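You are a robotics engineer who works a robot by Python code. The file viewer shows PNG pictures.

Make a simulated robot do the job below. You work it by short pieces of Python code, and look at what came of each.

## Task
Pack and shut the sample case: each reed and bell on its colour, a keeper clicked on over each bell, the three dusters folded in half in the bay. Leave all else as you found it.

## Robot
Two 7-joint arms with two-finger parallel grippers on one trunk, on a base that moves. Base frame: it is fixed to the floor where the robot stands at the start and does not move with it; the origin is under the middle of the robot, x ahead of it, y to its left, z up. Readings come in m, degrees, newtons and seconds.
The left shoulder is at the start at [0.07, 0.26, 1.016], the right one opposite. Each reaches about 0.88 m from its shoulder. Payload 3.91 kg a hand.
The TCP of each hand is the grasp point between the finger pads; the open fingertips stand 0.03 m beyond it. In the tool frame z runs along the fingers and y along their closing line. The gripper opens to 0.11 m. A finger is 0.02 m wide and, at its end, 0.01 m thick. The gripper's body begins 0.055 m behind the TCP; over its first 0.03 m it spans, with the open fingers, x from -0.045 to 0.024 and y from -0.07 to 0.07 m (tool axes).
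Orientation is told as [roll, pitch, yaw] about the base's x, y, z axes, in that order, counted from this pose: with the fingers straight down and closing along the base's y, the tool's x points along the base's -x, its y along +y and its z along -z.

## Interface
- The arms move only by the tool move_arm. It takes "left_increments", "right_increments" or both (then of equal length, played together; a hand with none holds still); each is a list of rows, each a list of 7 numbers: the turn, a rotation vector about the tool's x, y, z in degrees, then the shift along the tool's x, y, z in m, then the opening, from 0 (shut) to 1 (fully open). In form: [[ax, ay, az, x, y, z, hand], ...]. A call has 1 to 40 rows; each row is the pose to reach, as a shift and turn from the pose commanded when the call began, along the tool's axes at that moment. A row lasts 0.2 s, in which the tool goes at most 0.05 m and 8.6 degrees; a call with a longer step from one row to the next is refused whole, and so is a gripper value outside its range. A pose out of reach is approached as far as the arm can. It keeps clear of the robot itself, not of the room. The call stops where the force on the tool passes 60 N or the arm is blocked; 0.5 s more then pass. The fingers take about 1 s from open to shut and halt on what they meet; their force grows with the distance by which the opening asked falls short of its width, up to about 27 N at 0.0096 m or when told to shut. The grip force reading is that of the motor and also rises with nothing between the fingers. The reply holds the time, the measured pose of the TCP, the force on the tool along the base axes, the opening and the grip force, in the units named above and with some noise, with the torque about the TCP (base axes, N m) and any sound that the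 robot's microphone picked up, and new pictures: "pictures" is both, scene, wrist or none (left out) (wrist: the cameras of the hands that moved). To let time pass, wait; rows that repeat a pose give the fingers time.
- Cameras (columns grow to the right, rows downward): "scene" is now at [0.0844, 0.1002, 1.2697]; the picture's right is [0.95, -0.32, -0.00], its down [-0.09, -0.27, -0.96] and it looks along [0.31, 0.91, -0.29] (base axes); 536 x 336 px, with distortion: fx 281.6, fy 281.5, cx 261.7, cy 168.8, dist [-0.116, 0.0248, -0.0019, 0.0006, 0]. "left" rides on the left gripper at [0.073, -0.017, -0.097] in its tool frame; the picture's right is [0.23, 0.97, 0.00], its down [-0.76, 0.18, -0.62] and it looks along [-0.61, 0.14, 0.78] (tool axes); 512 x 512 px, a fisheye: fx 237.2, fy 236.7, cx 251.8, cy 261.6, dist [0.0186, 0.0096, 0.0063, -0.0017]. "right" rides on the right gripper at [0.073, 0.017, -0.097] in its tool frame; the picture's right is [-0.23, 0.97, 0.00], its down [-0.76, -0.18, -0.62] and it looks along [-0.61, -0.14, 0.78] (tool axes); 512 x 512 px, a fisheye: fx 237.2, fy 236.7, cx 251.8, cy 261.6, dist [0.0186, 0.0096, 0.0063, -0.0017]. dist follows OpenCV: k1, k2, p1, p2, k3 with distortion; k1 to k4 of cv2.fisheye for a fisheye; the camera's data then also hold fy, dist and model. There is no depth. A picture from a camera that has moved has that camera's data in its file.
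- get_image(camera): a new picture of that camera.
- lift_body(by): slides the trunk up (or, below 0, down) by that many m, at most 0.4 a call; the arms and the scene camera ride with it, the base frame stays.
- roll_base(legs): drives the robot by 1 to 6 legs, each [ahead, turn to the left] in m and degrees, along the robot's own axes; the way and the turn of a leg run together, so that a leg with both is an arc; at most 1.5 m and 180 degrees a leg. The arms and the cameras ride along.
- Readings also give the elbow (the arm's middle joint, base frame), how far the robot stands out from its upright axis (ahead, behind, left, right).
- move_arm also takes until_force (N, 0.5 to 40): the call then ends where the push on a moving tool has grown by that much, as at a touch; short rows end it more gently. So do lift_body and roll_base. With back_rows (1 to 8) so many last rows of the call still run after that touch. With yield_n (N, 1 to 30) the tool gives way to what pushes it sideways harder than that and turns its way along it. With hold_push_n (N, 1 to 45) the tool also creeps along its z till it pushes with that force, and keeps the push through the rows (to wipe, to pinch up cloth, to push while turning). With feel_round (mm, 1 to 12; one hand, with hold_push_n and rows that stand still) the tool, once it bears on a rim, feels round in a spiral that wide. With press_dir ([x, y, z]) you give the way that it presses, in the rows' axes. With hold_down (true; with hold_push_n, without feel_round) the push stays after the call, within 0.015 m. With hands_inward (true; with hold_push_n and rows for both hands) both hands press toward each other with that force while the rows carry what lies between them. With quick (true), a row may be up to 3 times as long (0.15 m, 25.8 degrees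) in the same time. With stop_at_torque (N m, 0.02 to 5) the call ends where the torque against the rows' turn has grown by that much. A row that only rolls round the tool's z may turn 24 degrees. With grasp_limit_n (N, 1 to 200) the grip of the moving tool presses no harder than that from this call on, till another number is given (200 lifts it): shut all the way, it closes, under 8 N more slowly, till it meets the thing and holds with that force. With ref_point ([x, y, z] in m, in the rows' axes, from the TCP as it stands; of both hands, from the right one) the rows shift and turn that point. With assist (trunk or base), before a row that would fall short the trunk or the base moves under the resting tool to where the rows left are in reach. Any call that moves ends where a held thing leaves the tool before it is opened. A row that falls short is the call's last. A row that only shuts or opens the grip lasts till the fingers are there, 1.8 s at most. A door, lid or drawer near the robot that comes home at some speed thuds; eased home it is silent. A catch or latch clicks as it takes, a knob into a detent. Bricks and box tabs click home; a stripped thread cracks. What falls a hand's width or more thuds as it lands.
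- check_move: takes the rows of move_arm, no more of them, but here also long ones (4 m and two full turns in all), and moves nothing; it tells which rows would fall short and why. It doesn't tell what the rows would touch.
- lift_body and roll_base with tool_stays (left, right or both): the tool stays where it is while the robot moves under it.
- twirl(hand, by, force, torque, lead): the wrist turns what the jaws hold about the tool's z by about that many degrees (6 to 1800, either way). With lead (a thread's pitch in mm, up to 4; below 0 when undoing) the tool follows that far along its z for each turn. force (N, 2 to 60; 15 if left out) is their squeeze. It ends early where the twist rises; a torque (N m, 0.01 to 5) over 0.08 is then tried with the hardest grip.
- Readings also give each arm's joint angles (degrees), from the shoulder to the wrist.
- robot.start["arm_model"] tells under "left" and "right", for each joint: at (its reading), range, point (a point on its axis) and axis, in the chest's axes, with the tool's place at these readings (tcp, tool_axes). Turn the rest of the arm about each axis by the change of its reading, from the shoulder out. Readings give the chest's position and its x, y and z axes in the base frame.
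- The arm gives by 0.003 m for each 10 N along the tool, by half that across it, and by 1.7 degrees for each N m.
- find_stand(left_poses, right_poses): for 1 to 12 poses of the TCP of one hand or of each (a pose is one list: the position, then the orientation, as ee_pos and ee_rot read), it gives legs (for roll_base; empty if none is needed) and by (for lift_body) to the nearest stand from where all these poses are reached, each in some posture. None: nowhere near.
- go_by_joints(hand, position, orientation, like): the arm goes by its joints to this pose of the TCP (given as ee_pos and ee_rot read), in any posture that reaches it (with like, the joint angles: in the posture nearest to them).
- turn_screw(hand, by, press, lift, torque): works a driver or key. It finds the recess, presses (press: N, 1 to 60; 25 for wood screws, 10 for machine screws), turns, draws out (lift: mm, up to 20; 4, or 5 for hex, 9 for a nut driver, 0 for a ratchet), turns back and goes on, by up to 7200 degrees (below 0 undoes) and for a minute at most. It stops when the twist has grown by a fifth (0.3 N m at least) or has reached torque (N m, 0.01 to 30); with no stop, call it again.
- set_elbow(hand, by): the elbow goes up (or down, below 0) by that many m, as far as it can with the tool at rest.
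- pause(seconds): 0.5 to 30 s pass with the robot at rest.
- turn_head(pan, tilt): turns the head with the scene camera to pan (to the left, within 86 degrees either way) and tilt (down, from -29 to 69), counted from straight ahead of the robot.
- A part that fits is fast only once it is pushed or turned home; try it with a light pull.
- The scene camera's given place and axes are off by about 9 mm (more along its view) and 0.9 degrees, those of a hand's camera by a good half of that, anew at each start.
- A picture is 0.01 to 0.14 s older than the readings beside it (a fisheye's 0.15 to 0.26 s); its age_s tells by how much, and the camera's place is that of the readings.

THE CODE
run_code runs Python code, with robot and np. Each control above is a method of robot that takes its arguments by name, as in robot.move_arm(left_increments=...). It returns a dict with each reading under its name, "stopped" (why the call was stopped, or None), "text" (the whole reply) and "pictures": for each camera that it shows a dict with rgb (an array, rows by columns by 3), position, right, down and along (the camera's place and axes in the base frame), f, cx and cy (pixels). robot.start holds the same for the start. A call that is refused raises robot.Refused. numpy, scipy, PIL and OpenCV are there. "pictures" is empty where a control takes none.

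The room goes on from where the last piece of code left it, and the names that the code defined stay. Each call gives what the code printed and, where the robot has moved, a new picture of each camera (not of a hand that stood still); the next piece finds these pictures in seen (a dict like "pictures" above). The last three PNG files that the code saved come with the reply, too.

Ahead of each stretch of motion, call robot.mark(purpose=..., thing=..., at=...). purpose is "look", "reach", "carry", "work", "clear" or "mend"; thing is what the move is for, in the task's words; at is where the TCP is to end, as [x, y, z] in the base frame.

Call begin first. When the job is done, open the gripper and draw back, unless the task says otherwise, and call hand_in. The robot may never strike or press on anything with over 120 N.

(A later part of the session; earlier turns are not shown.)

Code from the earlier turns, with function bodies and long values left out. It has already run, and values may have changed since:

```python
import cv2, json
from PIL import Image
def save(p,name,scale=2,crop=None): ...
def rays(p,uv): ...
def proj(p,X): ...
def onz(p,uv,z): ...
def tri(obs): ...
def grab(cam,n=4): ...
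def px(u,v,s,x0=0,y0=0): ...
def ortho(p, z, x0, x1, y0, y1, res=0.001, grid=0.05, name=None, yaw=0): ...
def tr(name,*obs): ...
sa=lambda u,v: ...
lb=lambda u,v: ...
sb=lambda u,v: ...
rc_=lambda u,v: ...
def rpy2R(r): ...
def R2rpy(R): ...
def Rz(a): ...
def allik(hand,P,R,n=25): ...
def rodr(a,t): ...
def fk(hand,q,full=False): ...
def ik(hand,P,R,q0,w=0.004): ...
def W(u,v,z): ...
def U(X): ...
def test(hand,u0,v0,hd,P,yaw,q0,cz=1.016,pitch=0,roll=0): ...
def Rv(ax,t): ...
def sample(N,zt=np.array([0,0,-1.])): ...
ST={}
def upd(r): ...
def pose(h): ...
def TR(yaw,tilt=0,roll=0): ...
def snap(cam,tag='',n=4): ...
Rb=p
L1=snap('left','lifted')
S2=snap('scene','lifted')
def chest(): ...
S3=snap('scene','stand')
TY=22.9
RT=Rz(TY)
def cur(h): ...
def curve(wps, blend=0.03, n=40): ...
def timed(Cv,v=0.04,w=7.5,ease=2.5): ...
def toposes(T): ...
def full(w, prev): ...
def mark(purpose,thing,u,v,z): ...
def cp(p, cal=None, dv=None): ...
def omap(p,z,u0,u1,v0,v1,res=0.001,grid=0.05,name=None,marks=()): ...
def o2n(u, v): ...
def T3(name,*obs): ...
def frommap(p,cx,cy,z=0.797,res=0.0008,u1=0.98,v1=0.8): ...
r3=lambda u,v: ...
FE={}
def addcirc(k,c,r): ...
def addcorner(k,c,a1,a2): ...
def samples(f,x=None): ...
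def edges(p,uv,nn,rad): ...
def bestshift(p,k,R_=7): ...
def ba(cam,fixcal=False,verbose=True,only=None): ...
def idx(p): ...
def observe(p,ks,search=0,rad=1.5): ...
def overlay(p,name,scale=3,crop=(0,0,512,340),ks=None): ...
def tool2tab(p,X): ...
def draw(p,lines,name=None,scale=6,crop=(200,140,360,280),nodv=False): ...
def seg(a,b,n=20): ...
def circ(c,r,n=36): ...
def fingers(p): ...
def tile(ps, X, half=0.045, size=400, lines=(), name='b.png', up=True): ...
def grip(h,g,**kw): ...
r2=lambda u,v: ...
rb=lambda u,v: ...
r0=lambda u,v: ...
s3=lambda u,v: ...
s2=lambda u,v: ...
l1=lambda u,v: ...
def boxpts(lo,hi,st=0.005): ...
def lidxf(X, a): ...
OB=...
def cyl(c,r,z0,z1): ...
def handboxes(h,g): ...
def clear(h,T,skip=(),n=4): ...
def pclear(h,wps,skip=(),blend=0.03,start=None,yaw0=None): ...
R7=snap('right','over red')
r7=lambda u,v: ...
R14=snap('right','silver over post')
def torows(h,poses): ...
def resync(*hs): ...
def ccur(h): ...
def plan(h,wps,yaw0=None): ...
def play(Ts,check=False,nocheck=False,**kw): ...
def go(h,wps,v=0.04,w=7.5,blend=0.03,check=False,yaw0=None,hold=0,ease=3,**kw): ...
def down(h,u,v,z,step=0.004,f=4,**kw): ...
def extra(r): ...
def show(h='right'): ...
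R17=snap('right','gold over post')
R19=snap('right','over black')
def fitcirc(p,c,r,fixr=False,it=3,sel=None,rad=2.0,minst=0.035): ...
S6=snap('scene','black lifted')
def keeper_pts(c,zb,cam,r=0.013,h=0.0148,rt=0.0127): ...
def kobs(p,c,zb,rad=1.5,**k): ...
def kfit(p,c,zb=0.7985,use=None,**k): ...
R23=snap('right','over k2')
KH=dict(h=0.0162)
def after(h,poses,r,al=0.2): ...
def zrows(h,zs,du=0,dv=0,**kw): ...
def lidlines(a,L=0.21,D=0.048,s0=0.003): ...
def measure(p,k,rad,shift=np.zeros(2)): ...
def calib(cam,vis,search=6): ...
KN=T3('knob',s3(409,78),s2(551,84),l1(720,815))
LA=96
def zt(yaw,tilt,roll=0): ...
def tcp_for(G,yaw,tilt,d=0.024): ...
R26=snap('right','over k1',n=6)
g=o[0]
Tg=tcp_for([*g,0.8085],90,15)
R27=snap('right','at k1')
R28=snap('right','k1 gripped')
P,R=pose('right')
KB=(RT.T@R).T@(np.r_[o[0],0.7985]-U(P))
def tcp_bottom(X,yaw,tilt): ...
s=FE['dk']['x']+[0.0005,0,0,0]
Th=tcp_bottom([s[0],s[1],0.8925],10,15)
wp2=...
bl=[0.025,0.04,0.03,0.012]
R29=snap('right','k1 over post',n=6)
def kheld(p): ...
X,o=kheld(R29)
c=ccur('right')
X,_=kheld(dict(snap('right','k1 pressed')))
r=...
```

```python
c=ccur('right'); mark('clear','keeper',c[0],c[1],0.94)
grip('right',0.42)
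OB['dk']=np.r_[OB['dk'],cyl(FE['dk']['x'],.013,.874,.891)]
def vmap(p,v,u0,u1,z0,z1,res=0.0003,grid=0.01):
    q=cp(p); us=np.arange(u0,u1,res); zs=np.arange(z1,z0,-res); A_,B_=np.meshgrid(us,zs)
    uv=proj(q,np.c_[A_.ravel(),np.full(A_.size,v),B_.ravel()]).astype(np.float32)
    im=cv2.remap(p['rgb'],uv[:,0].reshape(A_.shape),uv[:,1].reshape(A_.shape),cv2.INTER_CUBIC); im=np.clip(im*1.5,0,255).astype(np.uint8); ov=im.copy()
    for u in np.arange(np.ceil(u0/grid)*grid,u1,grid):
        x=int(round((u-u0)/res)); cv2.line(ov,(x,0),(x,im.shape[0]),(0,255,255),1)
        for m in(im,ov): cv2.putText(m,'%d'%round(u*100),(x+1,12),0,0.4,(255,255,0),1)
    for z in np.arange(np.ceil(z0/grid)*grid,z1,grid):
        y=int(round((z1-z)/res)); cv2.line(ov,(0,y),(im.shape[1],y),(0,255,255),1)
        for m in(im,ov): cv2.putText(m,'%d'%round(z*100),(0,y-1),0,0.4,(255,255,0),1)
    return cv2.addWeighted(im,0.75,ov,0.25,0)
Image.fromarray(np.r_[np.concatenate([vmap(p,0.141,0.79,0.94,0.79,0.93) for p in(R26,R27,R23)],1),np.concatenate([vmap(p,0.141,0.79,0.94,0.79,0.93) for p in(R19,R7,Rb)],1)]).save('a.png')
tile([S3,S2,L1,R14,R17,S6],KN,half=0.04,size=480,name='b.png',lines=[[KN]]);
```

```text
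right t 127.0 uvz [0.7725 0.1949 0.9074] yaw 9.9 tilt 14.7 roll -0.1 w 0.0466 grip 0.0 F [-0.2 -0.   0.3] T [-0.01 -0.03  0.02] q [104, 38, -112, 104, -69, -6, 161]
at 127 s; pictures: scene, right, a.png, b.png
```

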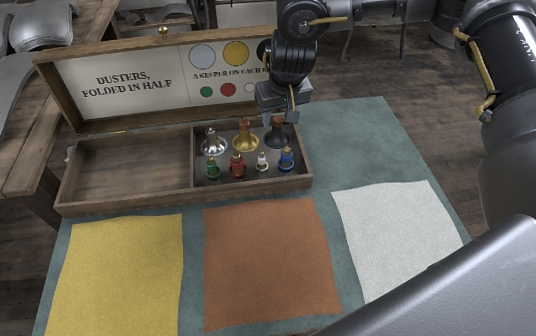

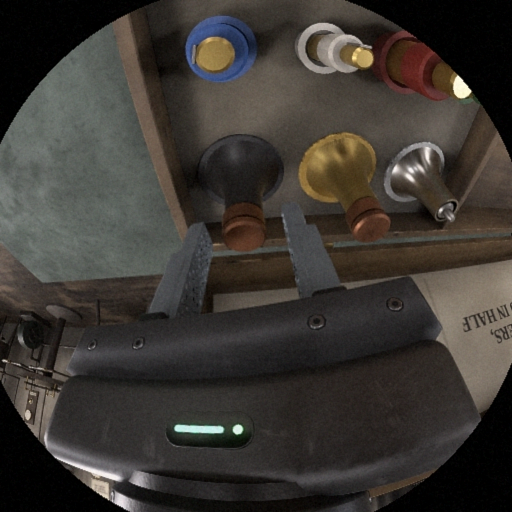

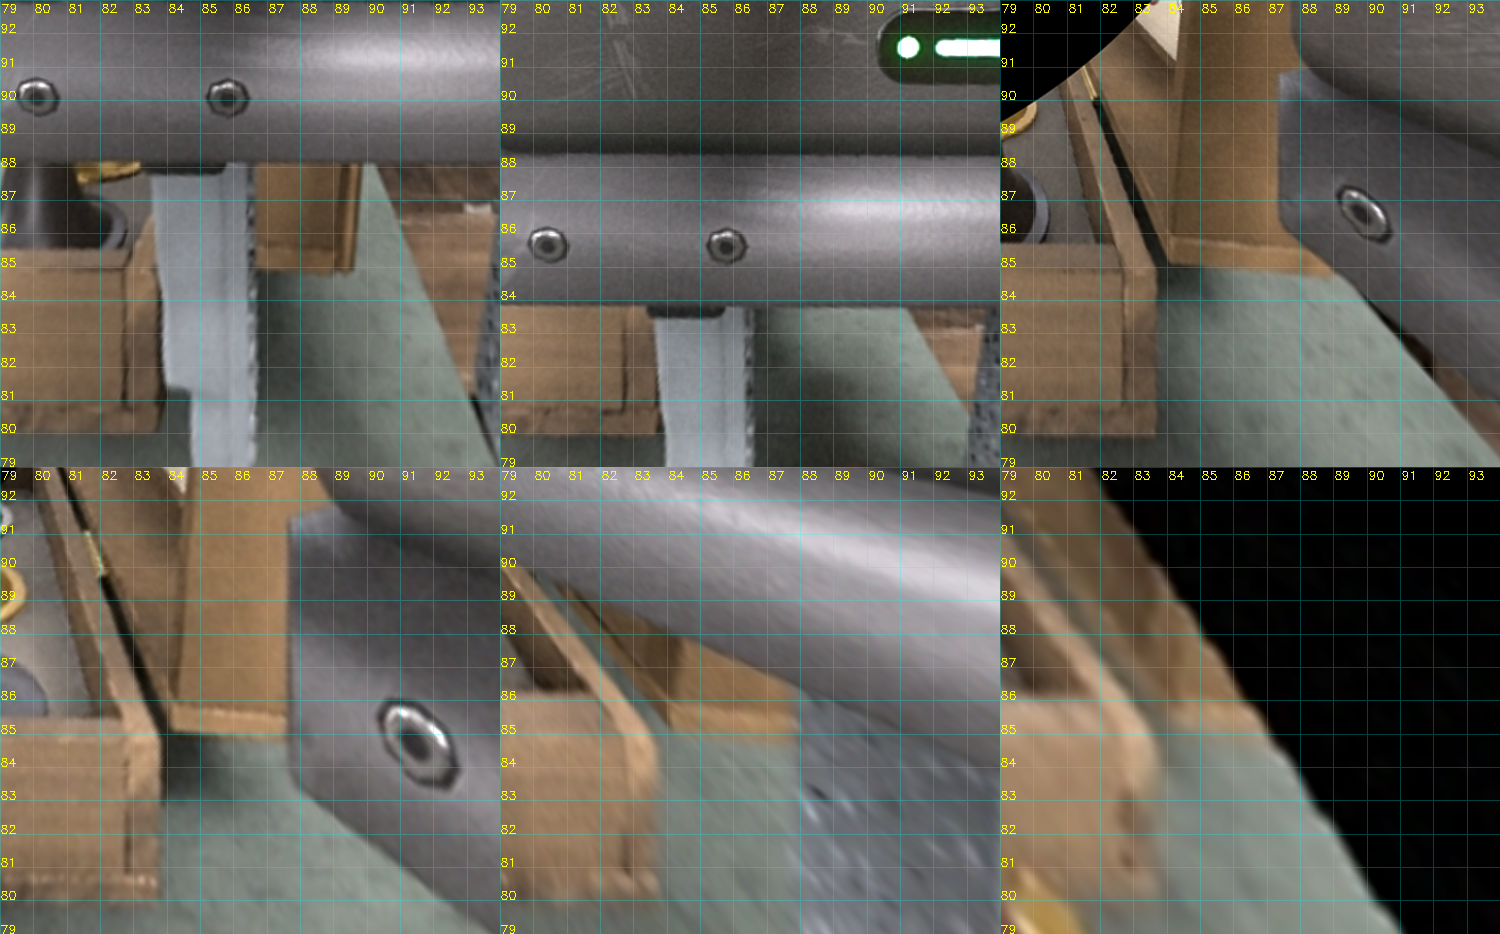

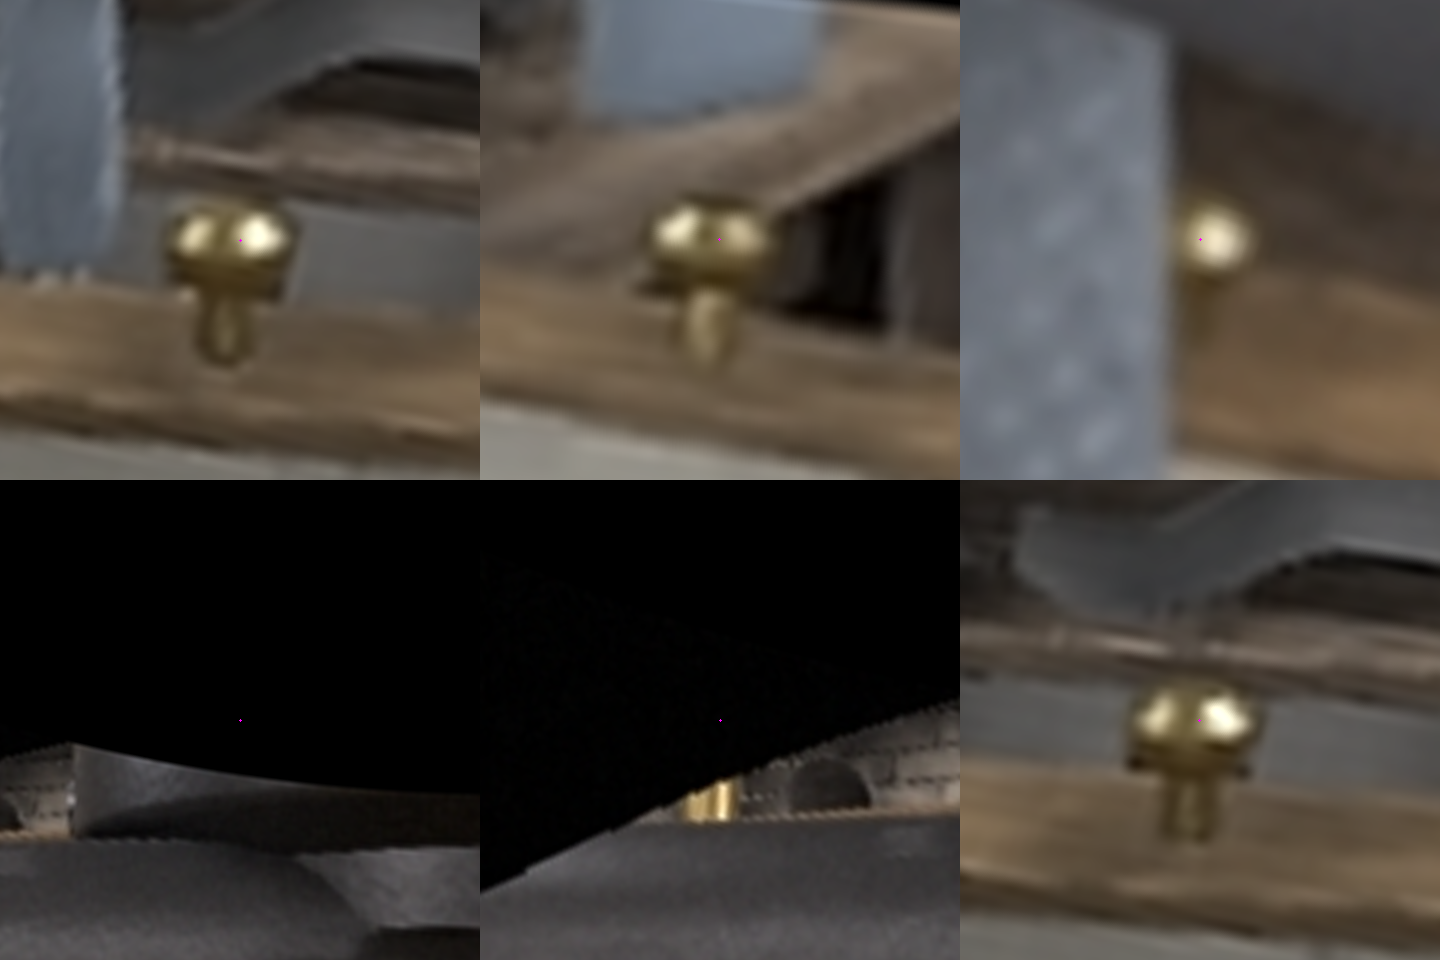

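```python
HG=np.array([0.839,0,0.849])
lidp=np.r_[boxpts([0,.141,0],[.21,.15,.054]),boxpts([0,.701,0],[.21,.71,.054]),boxpts([0,.141,0],[.012,.71,.054]),boxpts([.2,.141,0],[.21,.71,.054]),boxpts([0,.141,.046],[.21,.71,.054],.01)]
OB['lid']=lidxf(lidp,LA)
KN=np.array([0.885,0.425,1.079]); KR=np.hypot(KN[0]-HG[0],KN[2]-HG[2]); KA=np.degrees(np.arctan2(KN[2]-HG[2],-(KN[0]-HG[0])))-LA; print(KR,KA)
def knob(a): t=np.radians(a+KA); return np.array([HG[0]-KR*np.cos(t),KN[1],HG[2]+KR*np.sin(t)])
C,A=chest(); print(U(C),np.degrees(np.arctan2(A[1,0],A[0,0]))-TY)
def ikt(h,P,yaw,tilt,q0,roll=0,w=0.002,CA=None):
    C,A=chest() if CA is None else CA
    return ik(h,A.T@(W(*P)-C),A.T@TR(yaw,tilt,roll),q0,w=w)
for t0,t1 in((45,45),(45,70),(55,55),(40,85),(60,80)):
    q=[100,10,115,50,60,30,0]; print(t0,t1)
    for a in(96,80,60,40,20,0):
        t=t0+(t1-t0)*(96-a)/96; P=knob(a)-0.02*zt(180,-t)
        q,e,m,el=ikt('left',P,180,-t,q); print('  ',a,q.round(0),round(e,4),round(m),el.round(2))
```

```text
0.2345548976252681 5.309932474020215
[0.1479 0.3211 1.1613] 15.387559602493745
45 45
   96 [104. -23. 137.   2.  55.  36.  73.] 0.0585 0 [0.42 0.13 0.06]
   80 [108. -23. 135.   2.  68.  36.  82.] 0.0978 0 [0.42 0.13 0.09]
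   60 [110. -23. 138.   2.  79.  41.  89.] 0.1546 0 [0.41 0.13 0.1 ]
   40 [106. -23. 144.   2.  84.  48.  92.] 0.211 0 [0.42 0.13 0.08]
   20 [ 99. -23. 140.   2.  84.  45.  91.] 0.2572 0 [0.43 0.13 0.03]
   0 [ 88. -23. 127.   2.  75.  32.  85.] 0.2793 0 [ 0.43  0.14 -0.03]
45 70
   96 [104. -23. 137.   2.  55.  36.  73.] 0.0585 0 [0.42 0.13 0.06]
   80 [108. -23. 132.   2.  65.  33.  81.] 0.113 0 [0.42 0.13 0.09]
   60 [109. -23. 132.   2.  74.  34.  86.] 0.1901 0 [0.41 0.13 0.1 ]
   40 [107. -23. 132.   2.  77.  34.  87.] 0.2668 0 [0.42 0.13 0.08]
   20 [ 97. -23. 124.   2.  70.  26.  83.] 0.3313 0 [0.43 0.14 0.03]
   0 [ 20. -23.  53.   2. -77.  29.  78.] 0.2602 0 [ 0.21  0.14 -0.33]
55 55
   96 [103. -23. 131.   2.  50.  28.  72.] 0.0907 0 [0.42 0.13 0.06]
   80 [107. -23. 129.   2.  62.  30.  80.] 0.134 0 [0.42 0.13 0.09]
   60 [109. -23. 132.   2.  73.  33.  86.] 0.1925 0 [0.41 0.13 0.1 ]
   40 [107. -23. 135.   2.  80.  38.  89.] 0.2495 0 [0.42 0.13 0.08]
   20 [ 99. -23. 131.   2.  78.  35.  87.] 0.2953 0 [0.43 0.13 0.04]
   0 [ 86. -23. 120.   2.  66.  24.  81.] 0.3155 0 [ 0.43  0.14 -0.04]
40 85
   96 [104. -23. 141.   2.  57.  41.  73.] 0.0428 0 [0.42 0.13 0.06]
   80 [108. -23. 133.   2.  66.  35.  81.] 0.107 0 [0.42 0.13 0.09]
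   60 [109. -23. 131.   2.  72.  32.  85.] 0.1995 0 [0.41 0.13 0.1 ]
   40 [106. -23. 127.   2.  72.  28.  85.] 0.2915 0 [0.42 0.13 0.08]
   20 [ 93. -23. 118.   2.  58.  16.  77.] 0.3687 0 [0.43 0.14 0.  ]
   0 [ 21. -23.  46.   2. -84.  36.  77.] 0.2045 0 [ 0.22  0.13 -0.33]
60 80
   96 [102. -23. 128.   2.  46.  25.  71.] 0.1065 0 [0.42 0.13 0.05]
   80 [106. -23. 126.   2.  55.  24.  77.] 0.163 0 [0.42 0.14 0.08]
   60 [108. -23. 125.   2.  64.  25.  82.] 0.2382 0 [0.42 0.14 0.09]
   40 [105. -23. 124.   2.  67.  24.  82.] 0.3111 0 [0.42 0.14 0.07]
   20 [ 93. -23. 118.   2.  57.  16.  77.] 0.3694 0 [0.43 0.14 0.  ]
   0 [ 20. -23.  49.   2. -83.  33.  76.] 0.223 0 [ 0.21  0.13 -0.33]
at 127 s; pictures: none, as the robot has not moved
```

```python
def allt(h,P,yaw,tilt,roll=0,n=20,CA=None):
    C,A=chest() if CA is None else CA
    return allik(h,A.T@(W(*P)-C),A.T@TR(yaw,tilt,roll),n)
for a,t in((96,35),(96,50),(96,70),(50,50),(50,70),(0,45),(0,70)):
    P=knob(a)-0.02*zt(180,-t); print(a,t,P)
    for q,m,el in allt('left',P,180,-t): print('    ',q.round(0),round(m),el.round(2))
```

```text
96 35 [0.8735 0.425  1.0954]
     [  89.  -20.  -21.   30.  -61.  -74. -103.] 3 [0.42 0.12 0.02]
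     [ 113.  -22. -121.   34.  -58.   20.  -39.] 1 [0.39 0.1  0.12]
96 50 [0.8697 0.425  1.0919]
     [104.  -8. -92.  58. -61. -24. -44.] 15 [0.43 0.18 0.09]
     [ 87. -10. -53.  55. -68. -56. -72.] 13 [ 0.44  0.17 -0.  ]
96 70 [0.8662 0.425  1.0858]
     [ 84.   1. -74.  78. -39. -60. -73.] 24 [ 0.45  0.24 -0.03]
     [ 52. -23. -33.  78.  36. -63. 167.] 0 [ 0.35  0.1  -0.19]
50 50 [0.6902 0.425  1.0547]
     [ 123.   -4. -112.  111.  -64.  -27.   11.] 19 [0.39 0.2  0.2 ]
     [  49.   -8.  -46.  114.    8. -111. -151.] 4 [ 0.37  0.19 -0.23]
50 70 [0.6867 0.425  1.0487]
     [  57.    7.  -63.  120.  -13.  -96. -111.] 19 [ 0.39  0.28 -0.2 ]
     [ 124.  -16. -124.  118.  -74.  -50.   39.] 7 [0.37 0.13 0.19]
0 45 [0.5913 0.425  0.8848]
     [  34.    7.  -63.  125.   -4. -104. -125.] 11 [ 0.29  0.28 -0.31]
0 70 [0.5867 0.425  0.8775]
     [ -1. -11. -55. 124.  60. -43. 137.] 12 [ 0.08  0.16 -0.37]
     [  62.   10.  -99.  124.  -44. -105.  -46.] 10 [ 0.4   0.3  -0.18]
at 127 s; pictures: none, as the robot has not moved
```

```python
for t0,t1 in((50,50),(50,65),(50,80),(60,60),(60,75),(45,20)):
    q=[100,-8,-85,58,-61,-30,-50]; print(t0,t1)
    for a in(96,88,80,70,60,50,40,30,20,10,0):
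        t=t0+(t1-t0)*(96-a)/96; P=knob(a)-0.02*zt(180,-t)
        q,e,m,el=ikt('left',P,180,-t,q)
        if a in(96,80,60,40,20,0): print('  ',a,q.round(0),round(e,4),round(m),el.round(2))
q0=np.array(ST['left_joint angles'])
P=knob(96)-0.09*zt(180,-50); q1,e,m,el=ikt('left',P,180,-50,[100,-8,-85,58,-61,-30,-50]); print(P,q1,e,m)
C,A=chest()
for t in np.linspace(0,1,9):
    p_,T_,pts_,_=fk('left',q0+(q1-q0)*t,True); print(round(t,2),U(C+A@p_),U(A@T_[:,2]).round(2),'elbow',U(C+A@pts_[3]),'wrist',U(C+A@pts_[5]))
```

```text
50 50
   96 [104.  -8. -92.  58. -61. -24. -44.] 0.0 15 [0.43 0.18 0.09]
   80 [ 114.   -4. -103.   81.  -62.  -21.  -20.] 0.0 19 [0.42 0.21 0.15]
   60 [ 122.   -3. -110.  103.  -63.  -24.    1.] 0.0 20 [0.4  0.21 0.19]
   40 [ 124.   -7. -115.  118.  -66.  -30.   21.] 0.0 16 [0.39 0.18 0.2 ]
   20 [ 120.  -16. -122.  126.  -71.  -39.   40.] 0.0001 7 [0.39 0.13 0.16]
   0 [ 107.  -23. -129.  124.  -80.  -49.   52.] 0.0001 0 [0.4  0.09 0.08]
50 65
   96 [104.  -8. -92.  58. -61. -24. -44.] 0.0 15 [0.43 0.18 0.09]
   80 [ 113.   -3. -103.   83.  -62.  -25.  -20.] 0.0 20 [0.42 0.21 0.14]
   60 [ 121.   -3. -111.  106.  -64.  -32.    5.] 0.0 20 [0.4  0.21 0.18]
   40 [ 125.  -13. -120.  121.  -70.  -41.   33.] 0.0 10 [0.38 0.15 0.19]
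   20 [ 117.  -23. -127.  127.  -84.  -50.   57.] 0.0155 0 [0.38 0.09 0.14]
   0 [ 103.  -23. -136.  120.  -84.  -62.   55.] 0.049 0 [0.41 0.09 0.05]
50 80
   96 [104.  -8. -92.  58. -61. -24. -44.] 0.0 15 [0.43 0.18 0.09]
   80 [ 112.   -2. -102.   85.  -62.  -29.  -19.] 0.0 21 [0.42 0.21 0.14]
   60 [ 120.   -5. -113.  108.  -66.  -39.    9.] 0.0 18 [0.4  0.2  0.18]
   40 [ 126.  -22. -127.  123.  -77.  -49.   52.] 0.0001 1 [0.36 0.09 0.18]
   20 [ 115.  -23. -133.  124.  -84.  -60.   58.] 0.0584 0 [0.39 0.09 0.12]
   0 [  96.  -23. -142.  111.  -84.  -75.   54.] 0.0977 0 [0.41 0.09 0.01]
60 60
   96 [ 93.  -3. -78.  68. -58. -47. -54.] 0.0 20 [0.45 0.21 0.03]
   80 [ 110.   -1. -100.   88.  -62.  -37.  -19.] 0.0 22 [0.43 0.22 0.12]
   60 [ 121.   -4. -112.  108.  -65.  -38.    8.] 0.0 19 [0.4  0.2  0.18]
   40 [ 125.  -14. -121.  122.  -71.  -42.   35.] 0.0 9 [0.37 0.14 0.19]
   20 [ 117.  -23. -126.  127.  -84.  -49.   57.] 0.0087 0 [0.38 0.09 0.14]
   0 [ 104.  -23. -133.  122.  -84.  -58.   55.] 0.0318 0 [0.4  0.09 0.06]
60 75
   96 [ 93.  -3. -78.  68. -58. -47. -54.] 0.0 20 [0.45 0.21 0.03]
   80 [108.  -1. -99.  89. -62. -42. -20.] 0.0 22 [0.43 0.22 0.11]
   60 [ 120.   -6. -114.  110.  -67.  -45.   14.] 0.0 17 [0.4  0.19 0.18]
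   40 [ 124.  -23. -127.  123.  -81.  -50.   55.] 0.0001 0 [0.36 0.09 0.18]
   20 [ 115.  -23. -132.  125.  -84.  -58.   58.] 0.0517 0 [0.39 0.09 0.13]
   0 [  99.  -23. -140.  115.  -84.  -71.   55.] 0.0822 0 [0.41 0.09 0.03]
45 20
   96 [107. -11. -96.  51. -63. -14. -44.] 0.0 12 [0.42 0.16 0.1 ]
   80 [ 117.   -7. -106.   72.  -62.   -6.  -24.] 0.0 16 [0.41 0.19 0.16]
   60 [ 123.   -3. -109.   92.  -62.   -3.   -8.] 0.0 20 [0.39 0.21 0.2 ]
   40 [ 123.   -3. -111.  106.  -62.   -4.    4.] 0.0 20 [0.39 0.21 0.2 ]
   20 [ 118.   -4. -112.  113.  -62.   -8.   10.] 0.0 19 [0.41 0.21 0.16]
   0 [ 107.   -5. -115.  111.  -63.  -13.    9.] 0.0 18 [0.43 0.2  0.1 ]
[0.8161 0.425  1.1369] [ 117.8933   -4.6385 -102.8052   75.3804  -61.9978  -15.154   -23.5102] 1.4171030619674741e-05 18.361547800792113
0.0 [0.4177 0.8937 1.249 ] [ 0.01 -0.   -1.  ] elbow [0.1785 0.8068 1.4716] wrist [0.4161 0.8938 1.439 ]
0.12 [0.3437 0.9968 1.1981] [ 0.25 -0.09 -0.96] elbow [0.0756 0.8804 1.3959] wrist [0.2961 1.0141 1.3812]
0.25 [0.3322 1.039  1.0878] [ 0.42 -0.21 -0.89] elbow [0.0368 0.9339 1.28  ] wrist [0.2532 1.0786 1.256 ]
0.38 [0.404  1.0143 0.978 ] [ 0.49 -0.34 -0.8 ] elbow [0.0754 0.9633 1.1661] wrist [0.3101 1.0798 1.1297]
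0.5 [0.53   0.9291 0.9203] [ 0.49 -0.46 -0.74] elbow [0.177  0.9628 1.0947] wrist [0.437  1.0165 1.0611]
0.62 [0.6582 0.8022 0.9287] [ 0.44 -0.5  -0.75] elbow [0.3056 0.9272 1.0888] wrist [0.5738 0.8968 1.0702]
0.75 [0.7503 0.6612 0.9832] [ 0.44 -0.41 -0.8 ] elbow [0.4186 0.8545 1.1457] wrist [0.6666 0.74   1.1344]
0.88 [0.799  0.5316 1.0567] [ 0.55 -0.22 -0.8 ] elbow [0.4826 0.7486 1.2391] wrist [0.6942 0.5736 1.2094]
1.0 [0.816  0.425  1.1369] [ 0.77 -0.   -0.64] elbow [0.485  0.6205 1.3305] wrist [0.6705 0.4251 1.259 ]
at 127 s; pictures: none, as the robot has not moved
```

```python
c=ccur('right')
wp=[(c[0],c[1],0.945,10,15),(0.77,0.06,0.955,8,8),(0.82,0.02,0.96,5,0)]; bl=[0.015,0.04]
pclear('right',wp,blend=bl)
mark('clear','keeper',0.82,0.02,0.96)
go('right',wp,blend=bl,v=0.035)
P=np.array([0.765,0.43,1.185]); q1,e,m,el=ikt('left',P,180,-48,[117,-4,-102,75,-61,-15,-23]); print(q1,e,m)
mark('reach','lid knob',*P)
try:
    r=upd(robot.go_by_joints(hand='left',position=[float(x) for x in W(*P)],orientation=[float(x) for x in R2rpy(TR(180,-48))],like=[float(x) for x in q1])); extra(r); show('left'); show('right'); resync('left')
    L3=snap('left','before knob',n=6); save(L3,'a.png',2.5,(0,0,512,380))
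except robot.Refused as e: print('refused',e)
```

```text
clr (0.0101, 'dk', 'f2', [0.772, 0.196, 0.912])
   clr (0.0309, 'walls', 'f2', [0.772, 0.196, 0.912])
   clr (0.0322, 'dg', 'F1', [0.772, 0.196, 0.912])
   clr (0.0382, 'lid', 'body', [0.799, 0.036, 0.958])
right t 129.2 uvz [0.8199 0.0196 0.9595] yaw 4.8 tilt -0.1 roll 0.4 w 0.0466 grip 0.1 F [ 0.1 -0.2 -0.1] T [0.01 0.01 0.  ] q [115, 45, -128, 78, -75, 22, 130]
[ 129.3127   -2.1711 -106.1661   85.8559  -62.2046   -5.9994  -13.5106] 1.2484582124190797e-05 20.828858044775746
left t 135.7 uvz [0.7656 0.4302 1.1848] yaw -179.8 tilt -47.9 roll 0.3 w 0.11 grip 0.0 F [0.5 0.4 0.1] T [-0.04  0.06 -0.06] q [128, -2, -104, 85, -64, -7, -14]
right t 135.7 uvz [0.8199 0.0196 0.9589] yaw 4.9 tilt -0.2 roll 0.2 w 0.0466 grip 0.0 F [-0.3 -0.3 -0.1] T [ 0.05 -0.03 -0.02] q [115, 45, -127, 78, -75, 21, 130]
at 136 s; pictures: scene, right, left, a.png
```

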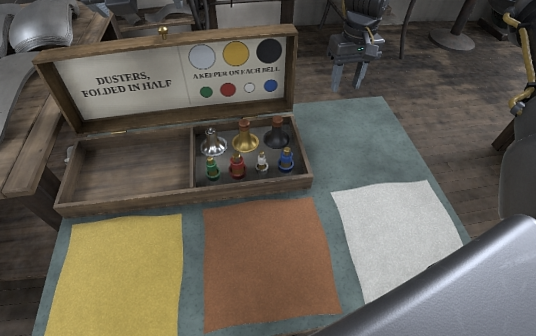

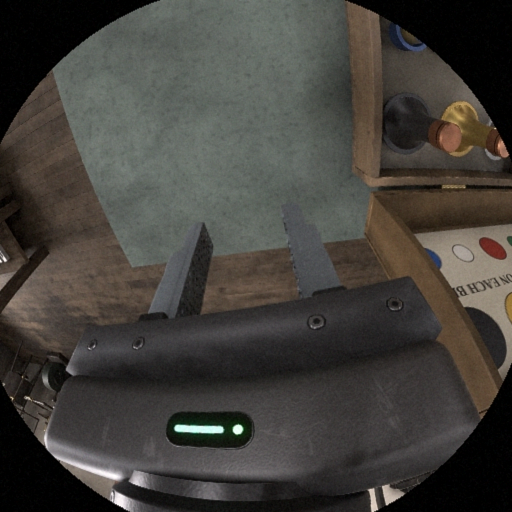

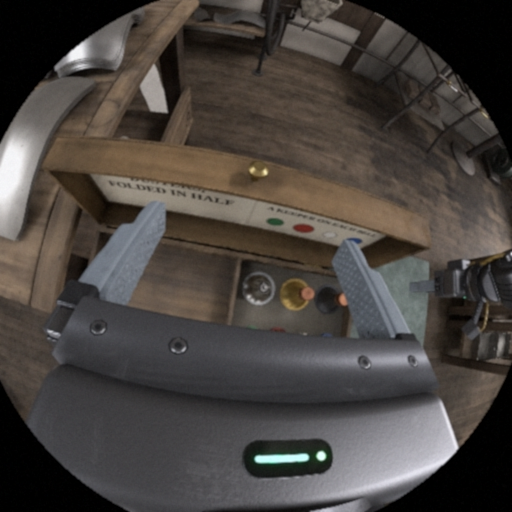

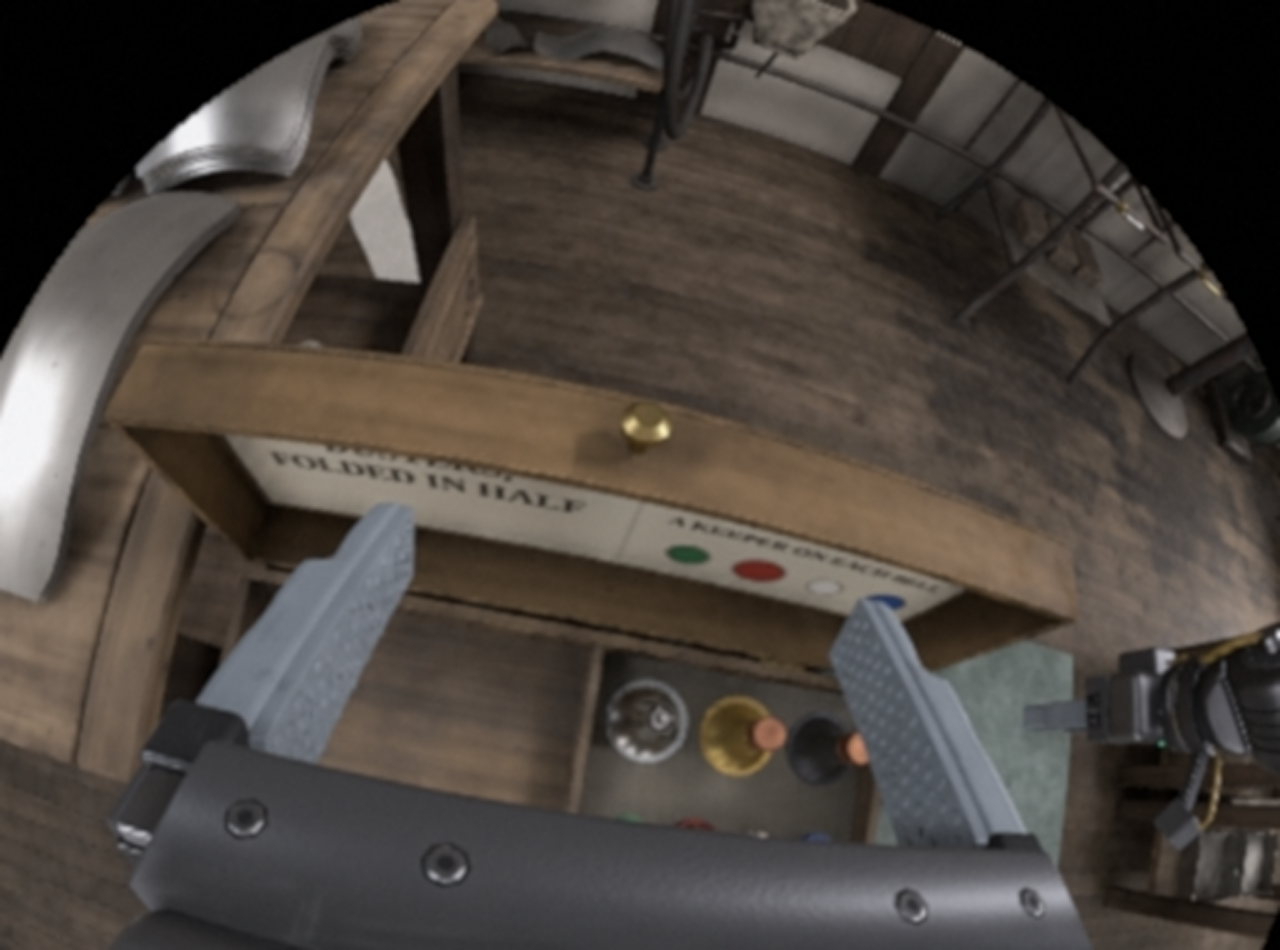

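```python
S7=snap('scene','lid open')
KN_=T3('knob',(L3,px(647,425,2.5)),s3(408,79),s2(550,86))
P,R=pose('right'); pr=dict(P=P,R=R)
L_=[]
for b,(lo,hi) in handboxes('right',0.42).items():
    for y in (lo[1],hi[1]):
        L_+=[tool2tab(pr,seg([lo[0],y,lo[2]],[hi[0],y,lo[2]],12)),tool2tab(pr,seg([lo[0],y,hi[2]],[hi[0],y,hi[2]],12)),tool2tab(pr,seg([lo[0],y,lo[2]],[lo[0],y,hi[2]],8)),tool2tab(pr,seg([hi[0],y,lo[2]],[hi[0],y,hi[2]],8))]
a=draw(L3,L_+[tool2tab(pr,[[0.0726,0.0165,-0.0976]])],None,8,(400,245,512,350))
Image.fromarray(a).save('a.png')
tile([L3,S7,S2],KN_,half=0.04,size=480,name='b.png',lines=[[KN_],circ(KN_,0.011)]+lidlines(96,0.21,0.054,0.002));
```

```text
knob [0.8835 0.4248 1.0789] [[np.float64(-0.4), np.float64(-0.0)], [np.float64(0.2), np.float64(0.1)], [np.float64(-0.0), np.float64(-0.2)]]
at 136 s; pictures: a.png, b.png
```

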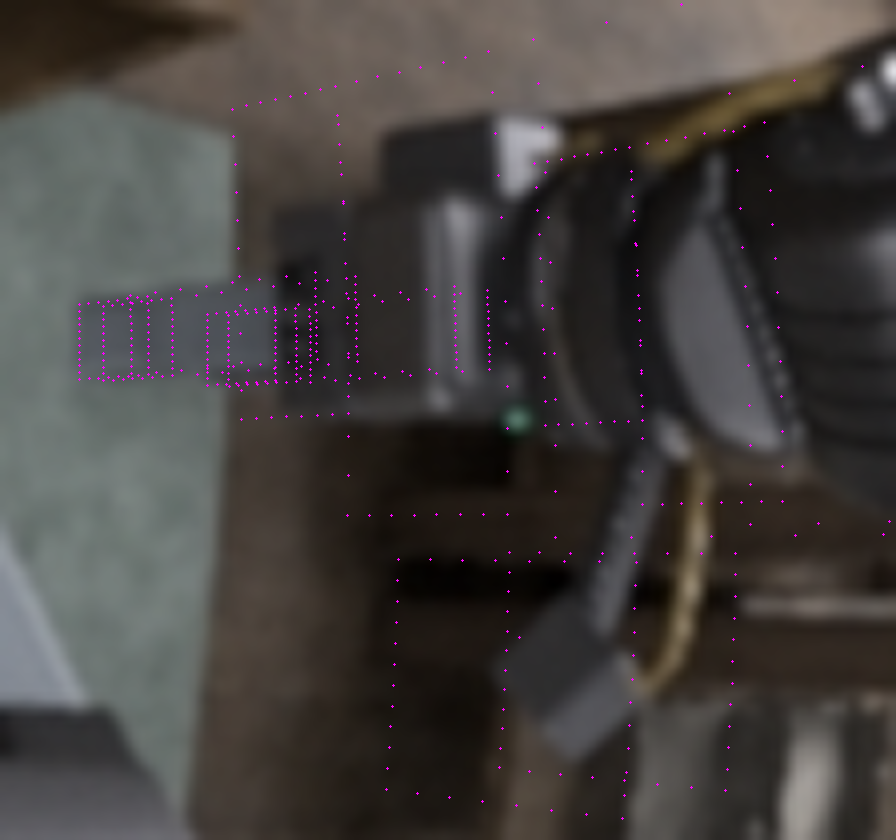

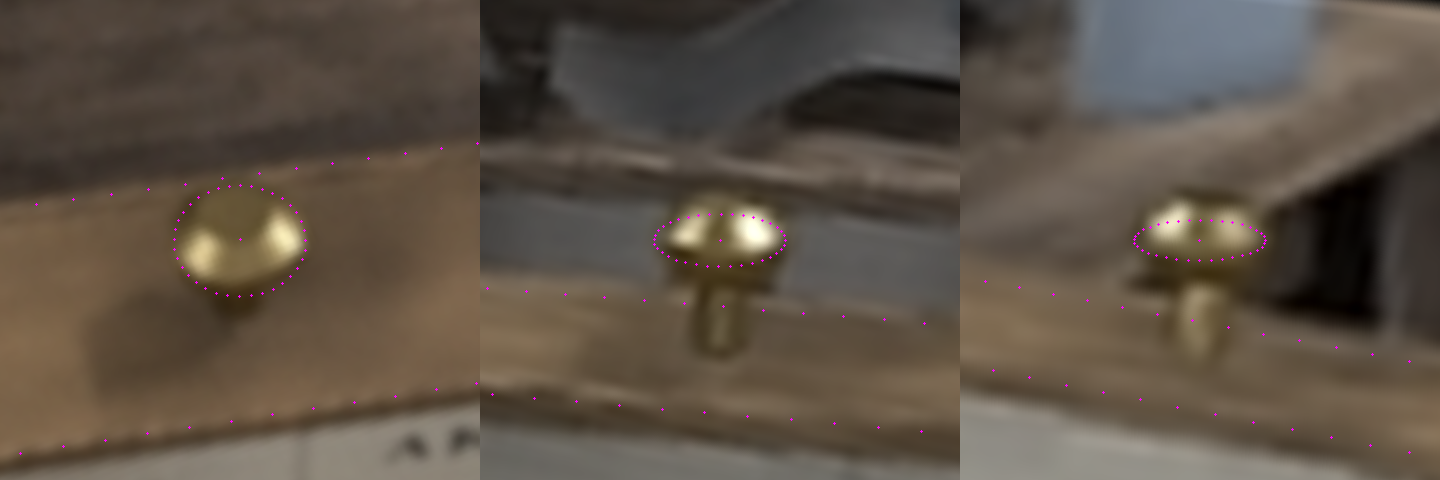

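```python
KN=np.array([0.8837,0.4249,1.079]); KR=np.hypot(KN[0]-HG[0],KN[2]-HG[2]); KA=np.degrees(np.arctan2(KN[2]-HG[2],-(KN[0]-HG[0])))-LA
def ltilt(a): return 36+(48-36)*min(1,a/60)
def lpose(a,g=0): return np.r_[knob(a)-0.02*zt(180,-ltilt(a)),180,-ltilt(a),0,g]
x=lpose(96); z_=zt(180,-48); ST['left_cmdg']=1.0
mark('reach','lid knob',*x[:3])
go('left',[(*(x[:3]-0.05*z_),180,-48,0,0.5),(*x[:3],180,-48,0,0.42)],v=0.03)
L4=snap('left','at knob')
grip('left',0,grasp_limit_n=12)
L5=snap('left','knob gripped')
tile([L4,L5],KN,half=0.04,size=600,name='b.png',lines=[[KN],circ(KN,0.011)]);
def arc(a0,a1,step=6,ease=3):
    Cv=np.array([np.r_[lpose(a)] for a in np.linspace(a0,a1,200)])
    return timed(Cv,v=KR*np.radians(step),w=7,ease=ease)
play({'left':arc(96,2)},check=True)
```

```text
left t 137.5 uvz [0.8688 0.4247 1.0922] yaw 179.9 tilt -48.0 roll -0.3 w 0.0464 grip 0.1 F [0.5 0.4 0.4] T [-0.04  0.08 -0.05] q [114, -11, -113, 60, -52, -7, -29]
left t 139.3 uvz [0.8688 0.4253 1.0927] yaw 179.8 tilt -48.0 roll -0.4 w 0.022 grip 10.5 F [-0.3  0.9  0.6] T [-0.01  0.02 -0.02] q [114, -11, -113, 59, -52, -7, -29]
CHECK 19 every row is in reach
at 139 s; pictures: scene, left, b.png
```

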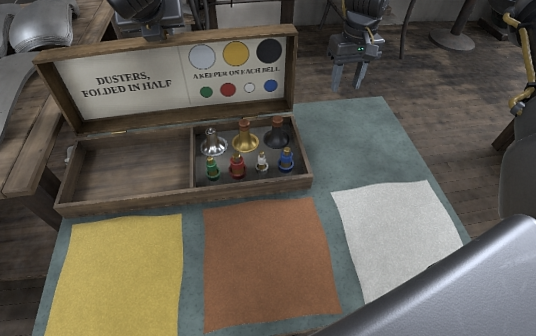

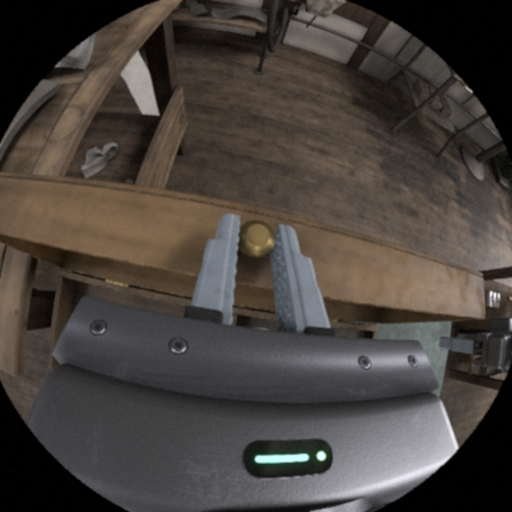

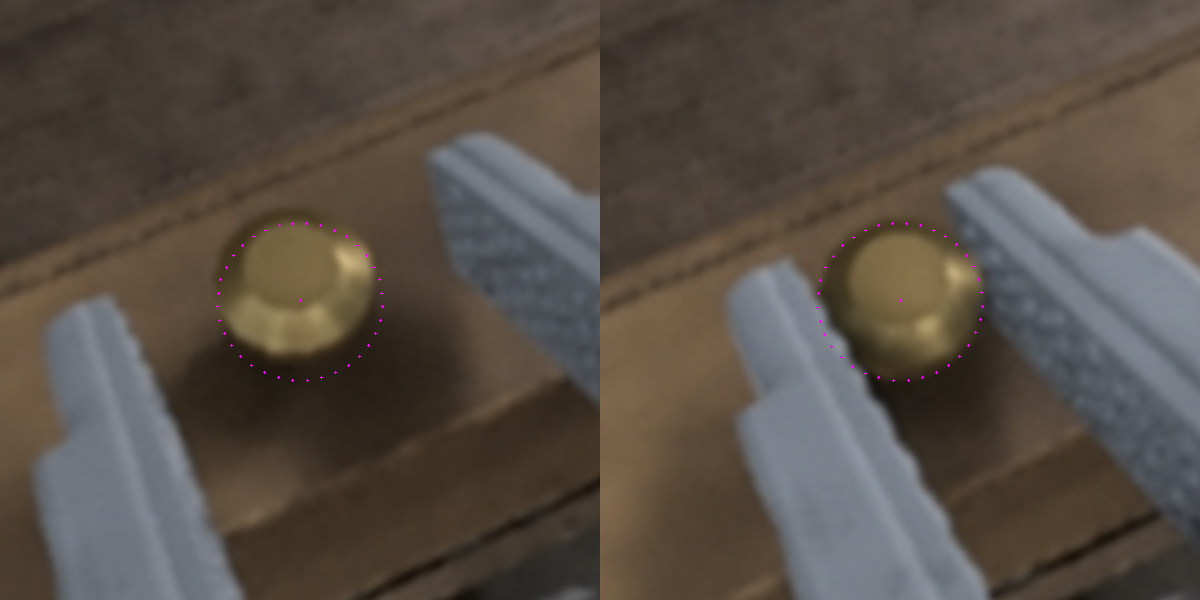

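```python
mark('work','lid',*lpose(2)[:3])
r=play({'left':arc(96,50,step=5.5)})
L6=snap('left','lid 50'); S8=snap('scene','lid 50')
tile([L6],knob(50),half=0.04,size=600,name='b.png',lines=[[knob(50)],circ(knob(50),0.011)]);
draw(S8,lidlines(50,0.21,0.054,0.002),'a.png',3,(0,0,420,300));
```

```text
left t 142.1 uvz [0.6891 0.4266 1.0549] yaw 179.7 tilt -46.4 roll -0.4 w 0.022 grip 10.6 F [0.4 3.5 1.6] T [-0.03  0.03  0.01] q [120, -2, -107, 109, -68, -23, 7]
at 142 s; pictures: scene, left, b.png, a.png
```

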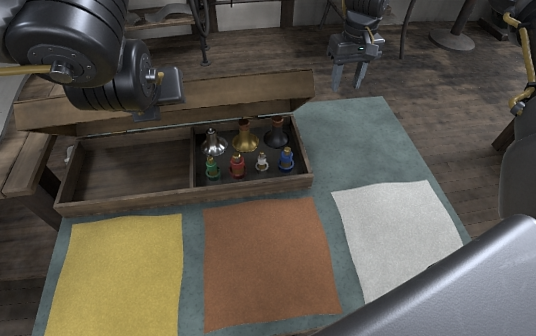

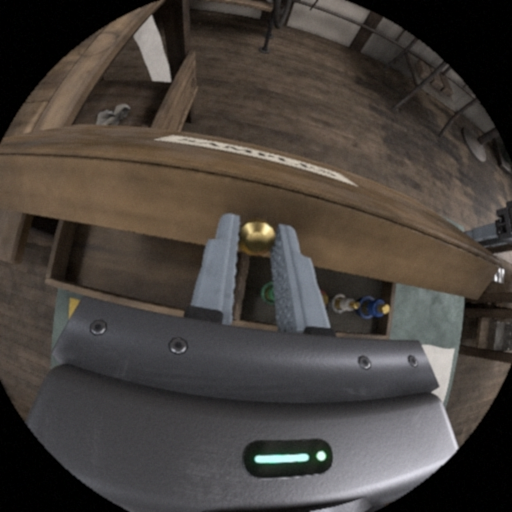

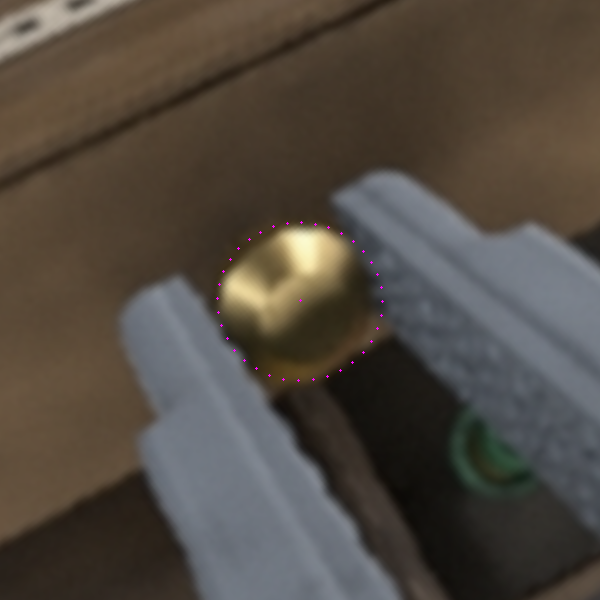

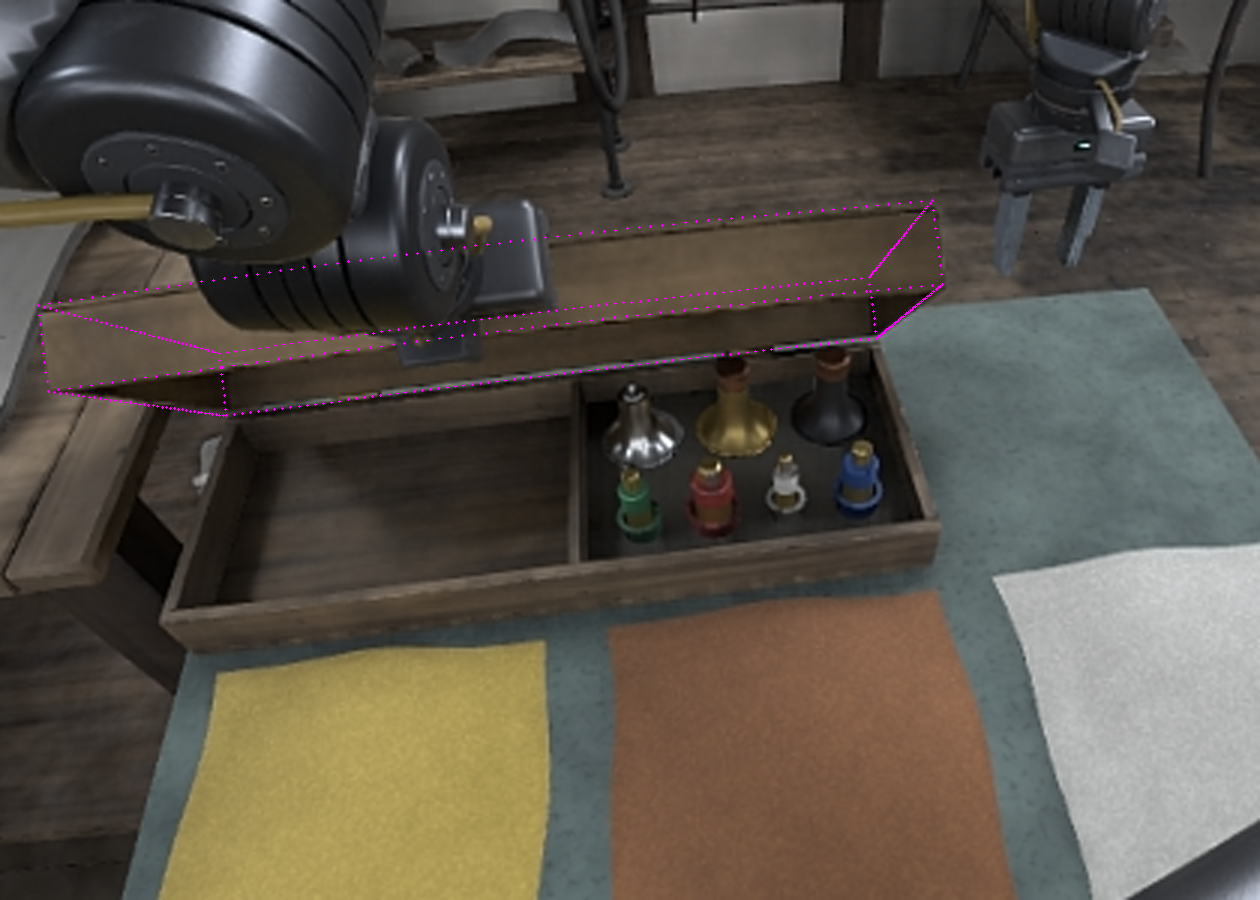

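```python
def knob(a):
    t=np.radians(a+KA); u=HG[0]-KR*np.cos(t); return np.array([u,KN[1]+0.0003+(0.884-u)*0.008,HG[2]+KR*np.sin(t)])
r=play({'left':arc(50,3,step=5.5)})
L7=snap('left','lid 3')
OB['lid']=lidxf(lidp,3)
g=np.array([0.90,0.264])
wp=[(0.88,0.12,0.955,2,-3),(g[0]+0.003,g[1],0.94,0,-4),(g[0]+0.003,g[1],0.89,0,-4)]; bl=[0.04,0.025]
pclear('right',wp+[(g[0],g[1],0.831)],blend=bl+[0.001])
go('right',wp+[(g[0],g[1],0.831)],blend=bl+[0.001],check=True)
```

```text
left t 144.8 uvz [0.5951 0.4273 0.8968] yaw 180.0 tilt -36.8 roll 0.2 w 0.022 grip 11.1 F [-1.  -2.2 -1.1] T [-0.13  0.06 -0.08] q [107, -10, -118, 121, -70, -34, 26]
   clr (0.0123, 'lid', 'cam', [0.9, 0.264, 0.831])
   clr (0.0291, 'dg', 'cam', [0.9, 0.264, 0.831])
   clr (0.051, 'walls', 'f2', [0.9, 0.264, 0.831])
   clr (0.0577, 'dk', 'cam', [0.9, 0.264, 0.831])
CHECK 13 right hand would fall short: row 8, 9, 10, 11, 12, 13 (row 8: joint 3 at its end (1 is at the shoulder); short by 0.022 m and 0.0 degrees; another posture of the arm reaches the last pose; with assist the robot looks for a place from which the rows are in reach)
at 145 s; pictures: scene, left
```

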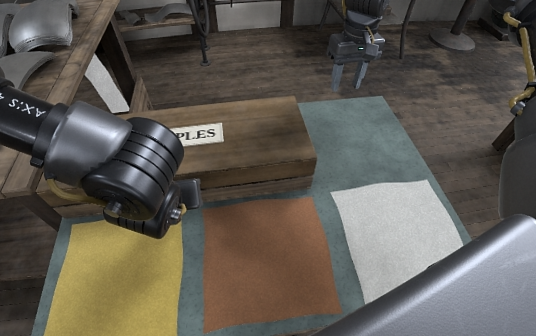

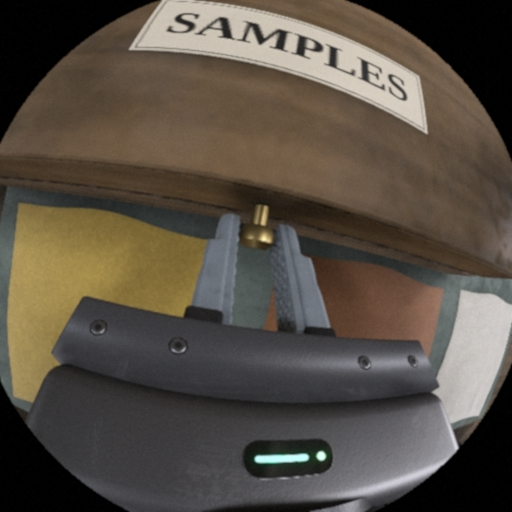

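```python
def handboxes(h,g):
    w=g*0.11/2; sy=1 if h=='right' else -1
    B={'body':([-.045,-.07,-.085],[.024,.07,-.055]),'body2':([-.045,-.07,-.125],[.03,.07,-.085]),'cam':([.06,sy*.017-.022,-.135],[.10,sy*.017+.022,-.088]),'wrist':([-.05,-.05,-.25],[.05,.05,-.125])}
    B['f1']=([-.01,w,.005],[.01,w+.01,.03]);B['f2']=([-.01,-w-.01,.005],[.01,-w,.03]);B['F1']=([-.01,w,-.055],[.01,w+.017,.005]);B['F2']=([-.01,-w-.017,-.055],[.01,-w,.005])
    return B
for yaw,tl in((0,0),(10,0),(0,-2)):
    wp=[(0.89,0.10,0.91,yaw,0),(g[0],g[1],0.89,yaw,tl),(g[0],g[1],0.872,yaw,tl)]; bl=[0.04,0.01]
    pclear('right',wp+[(g[0],g[1],0.831)],blend=bl+[0.001])
    go('right',wp+[(g[0],g[1],0.831)],blend=bl+[0.001],check=True)
```

```text
clr (0.014, 'lid', 'cam', [0.9, 0.264, 0.831])
   clr (0.0296, 'dg', 'cam', [0.9, 0.264, 0.831])
   clr (0.0499, 'walls', 'f1', [0.884, 0.102, 0.913])
   clr (0.0603, 'dk', 'cam', [0.9, 0.264, 0.831])
CHECK 12 every row is in reach
   clr (0.0139, 'lid', 'cam', [0.9, 0.264, 0.831])
   clr (0.0287, 'dg', 'cam', [0.9, 0.264, 0.831])
   clr (0.0445, 'walls', 'body', [0.9, 0.264, 0.831])
   clr (0.0479, 'dk', 'cam', [0.9, 0.264, 0.831])
CHECK 12 every row is in reach
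   clr (0.0175, 'lid', 'cam', [0.9, 0.264, 0.831])
   clr (0.0339, 'dg', 'cam', [0.9, 0.264, 0.831])
   clr (0.0498, 'walls', 'f1', [0.884, 0.102, 0.913])
   clr (0.063, 'dk', 'cam', [0.9, 0.264, 0.831])
CHECK 12 right hand would fall short: row 9, 10, 11, 12 (row 9: joint 3 at its end (1 is at the shoulder); short by 0.009 m and 0.0 degrees; another posture of the arm reaches the last pose; with assist the robot looks for a place from which the rows are in reach)
at 145 s; pictures: scene
```

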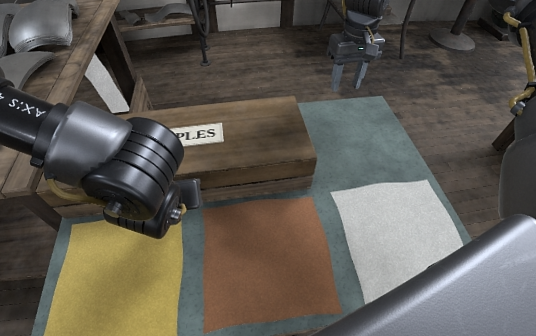

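```python
wp=[(0.885,0.10,0.91,3,0),(0.897,g[1],0.892,3,0),(0.897,g[1],0.874,3,0)]; bl=[0.04,0.01]
mark('reach','keeper',g[0],g[1],0.831)
go('right',wp,blend=bl,v=0.035); show('left')
R30=snap('right','over k3',n=6); save(R30,'a.png',3,(80,80,430,340))
```

```text
right t 147.6 uvz [0.8967 0.2638 0.8732] yaw 3.1 tilt -0.1 roll 0.3 w 0.0466 grip 0.1 F [ 0.1 -0.1  0.3] T [ 0.02 -0.01  0.  ] q [93, 1, -141, 26, -66, 47, 136]
left t 147.6 uvz [0.5951 0.4274 0.8967] yaw 180.0 tilt -36.7 roll 0.2 w 0.022 grip 11.1 F [-1.  -2.9 -1.9] T [-0.06  0.1  -0.1 ] q [107, -10, -118, 121, -70, -34, 25]
at 148 s; pictures: scene, right, a.png
```

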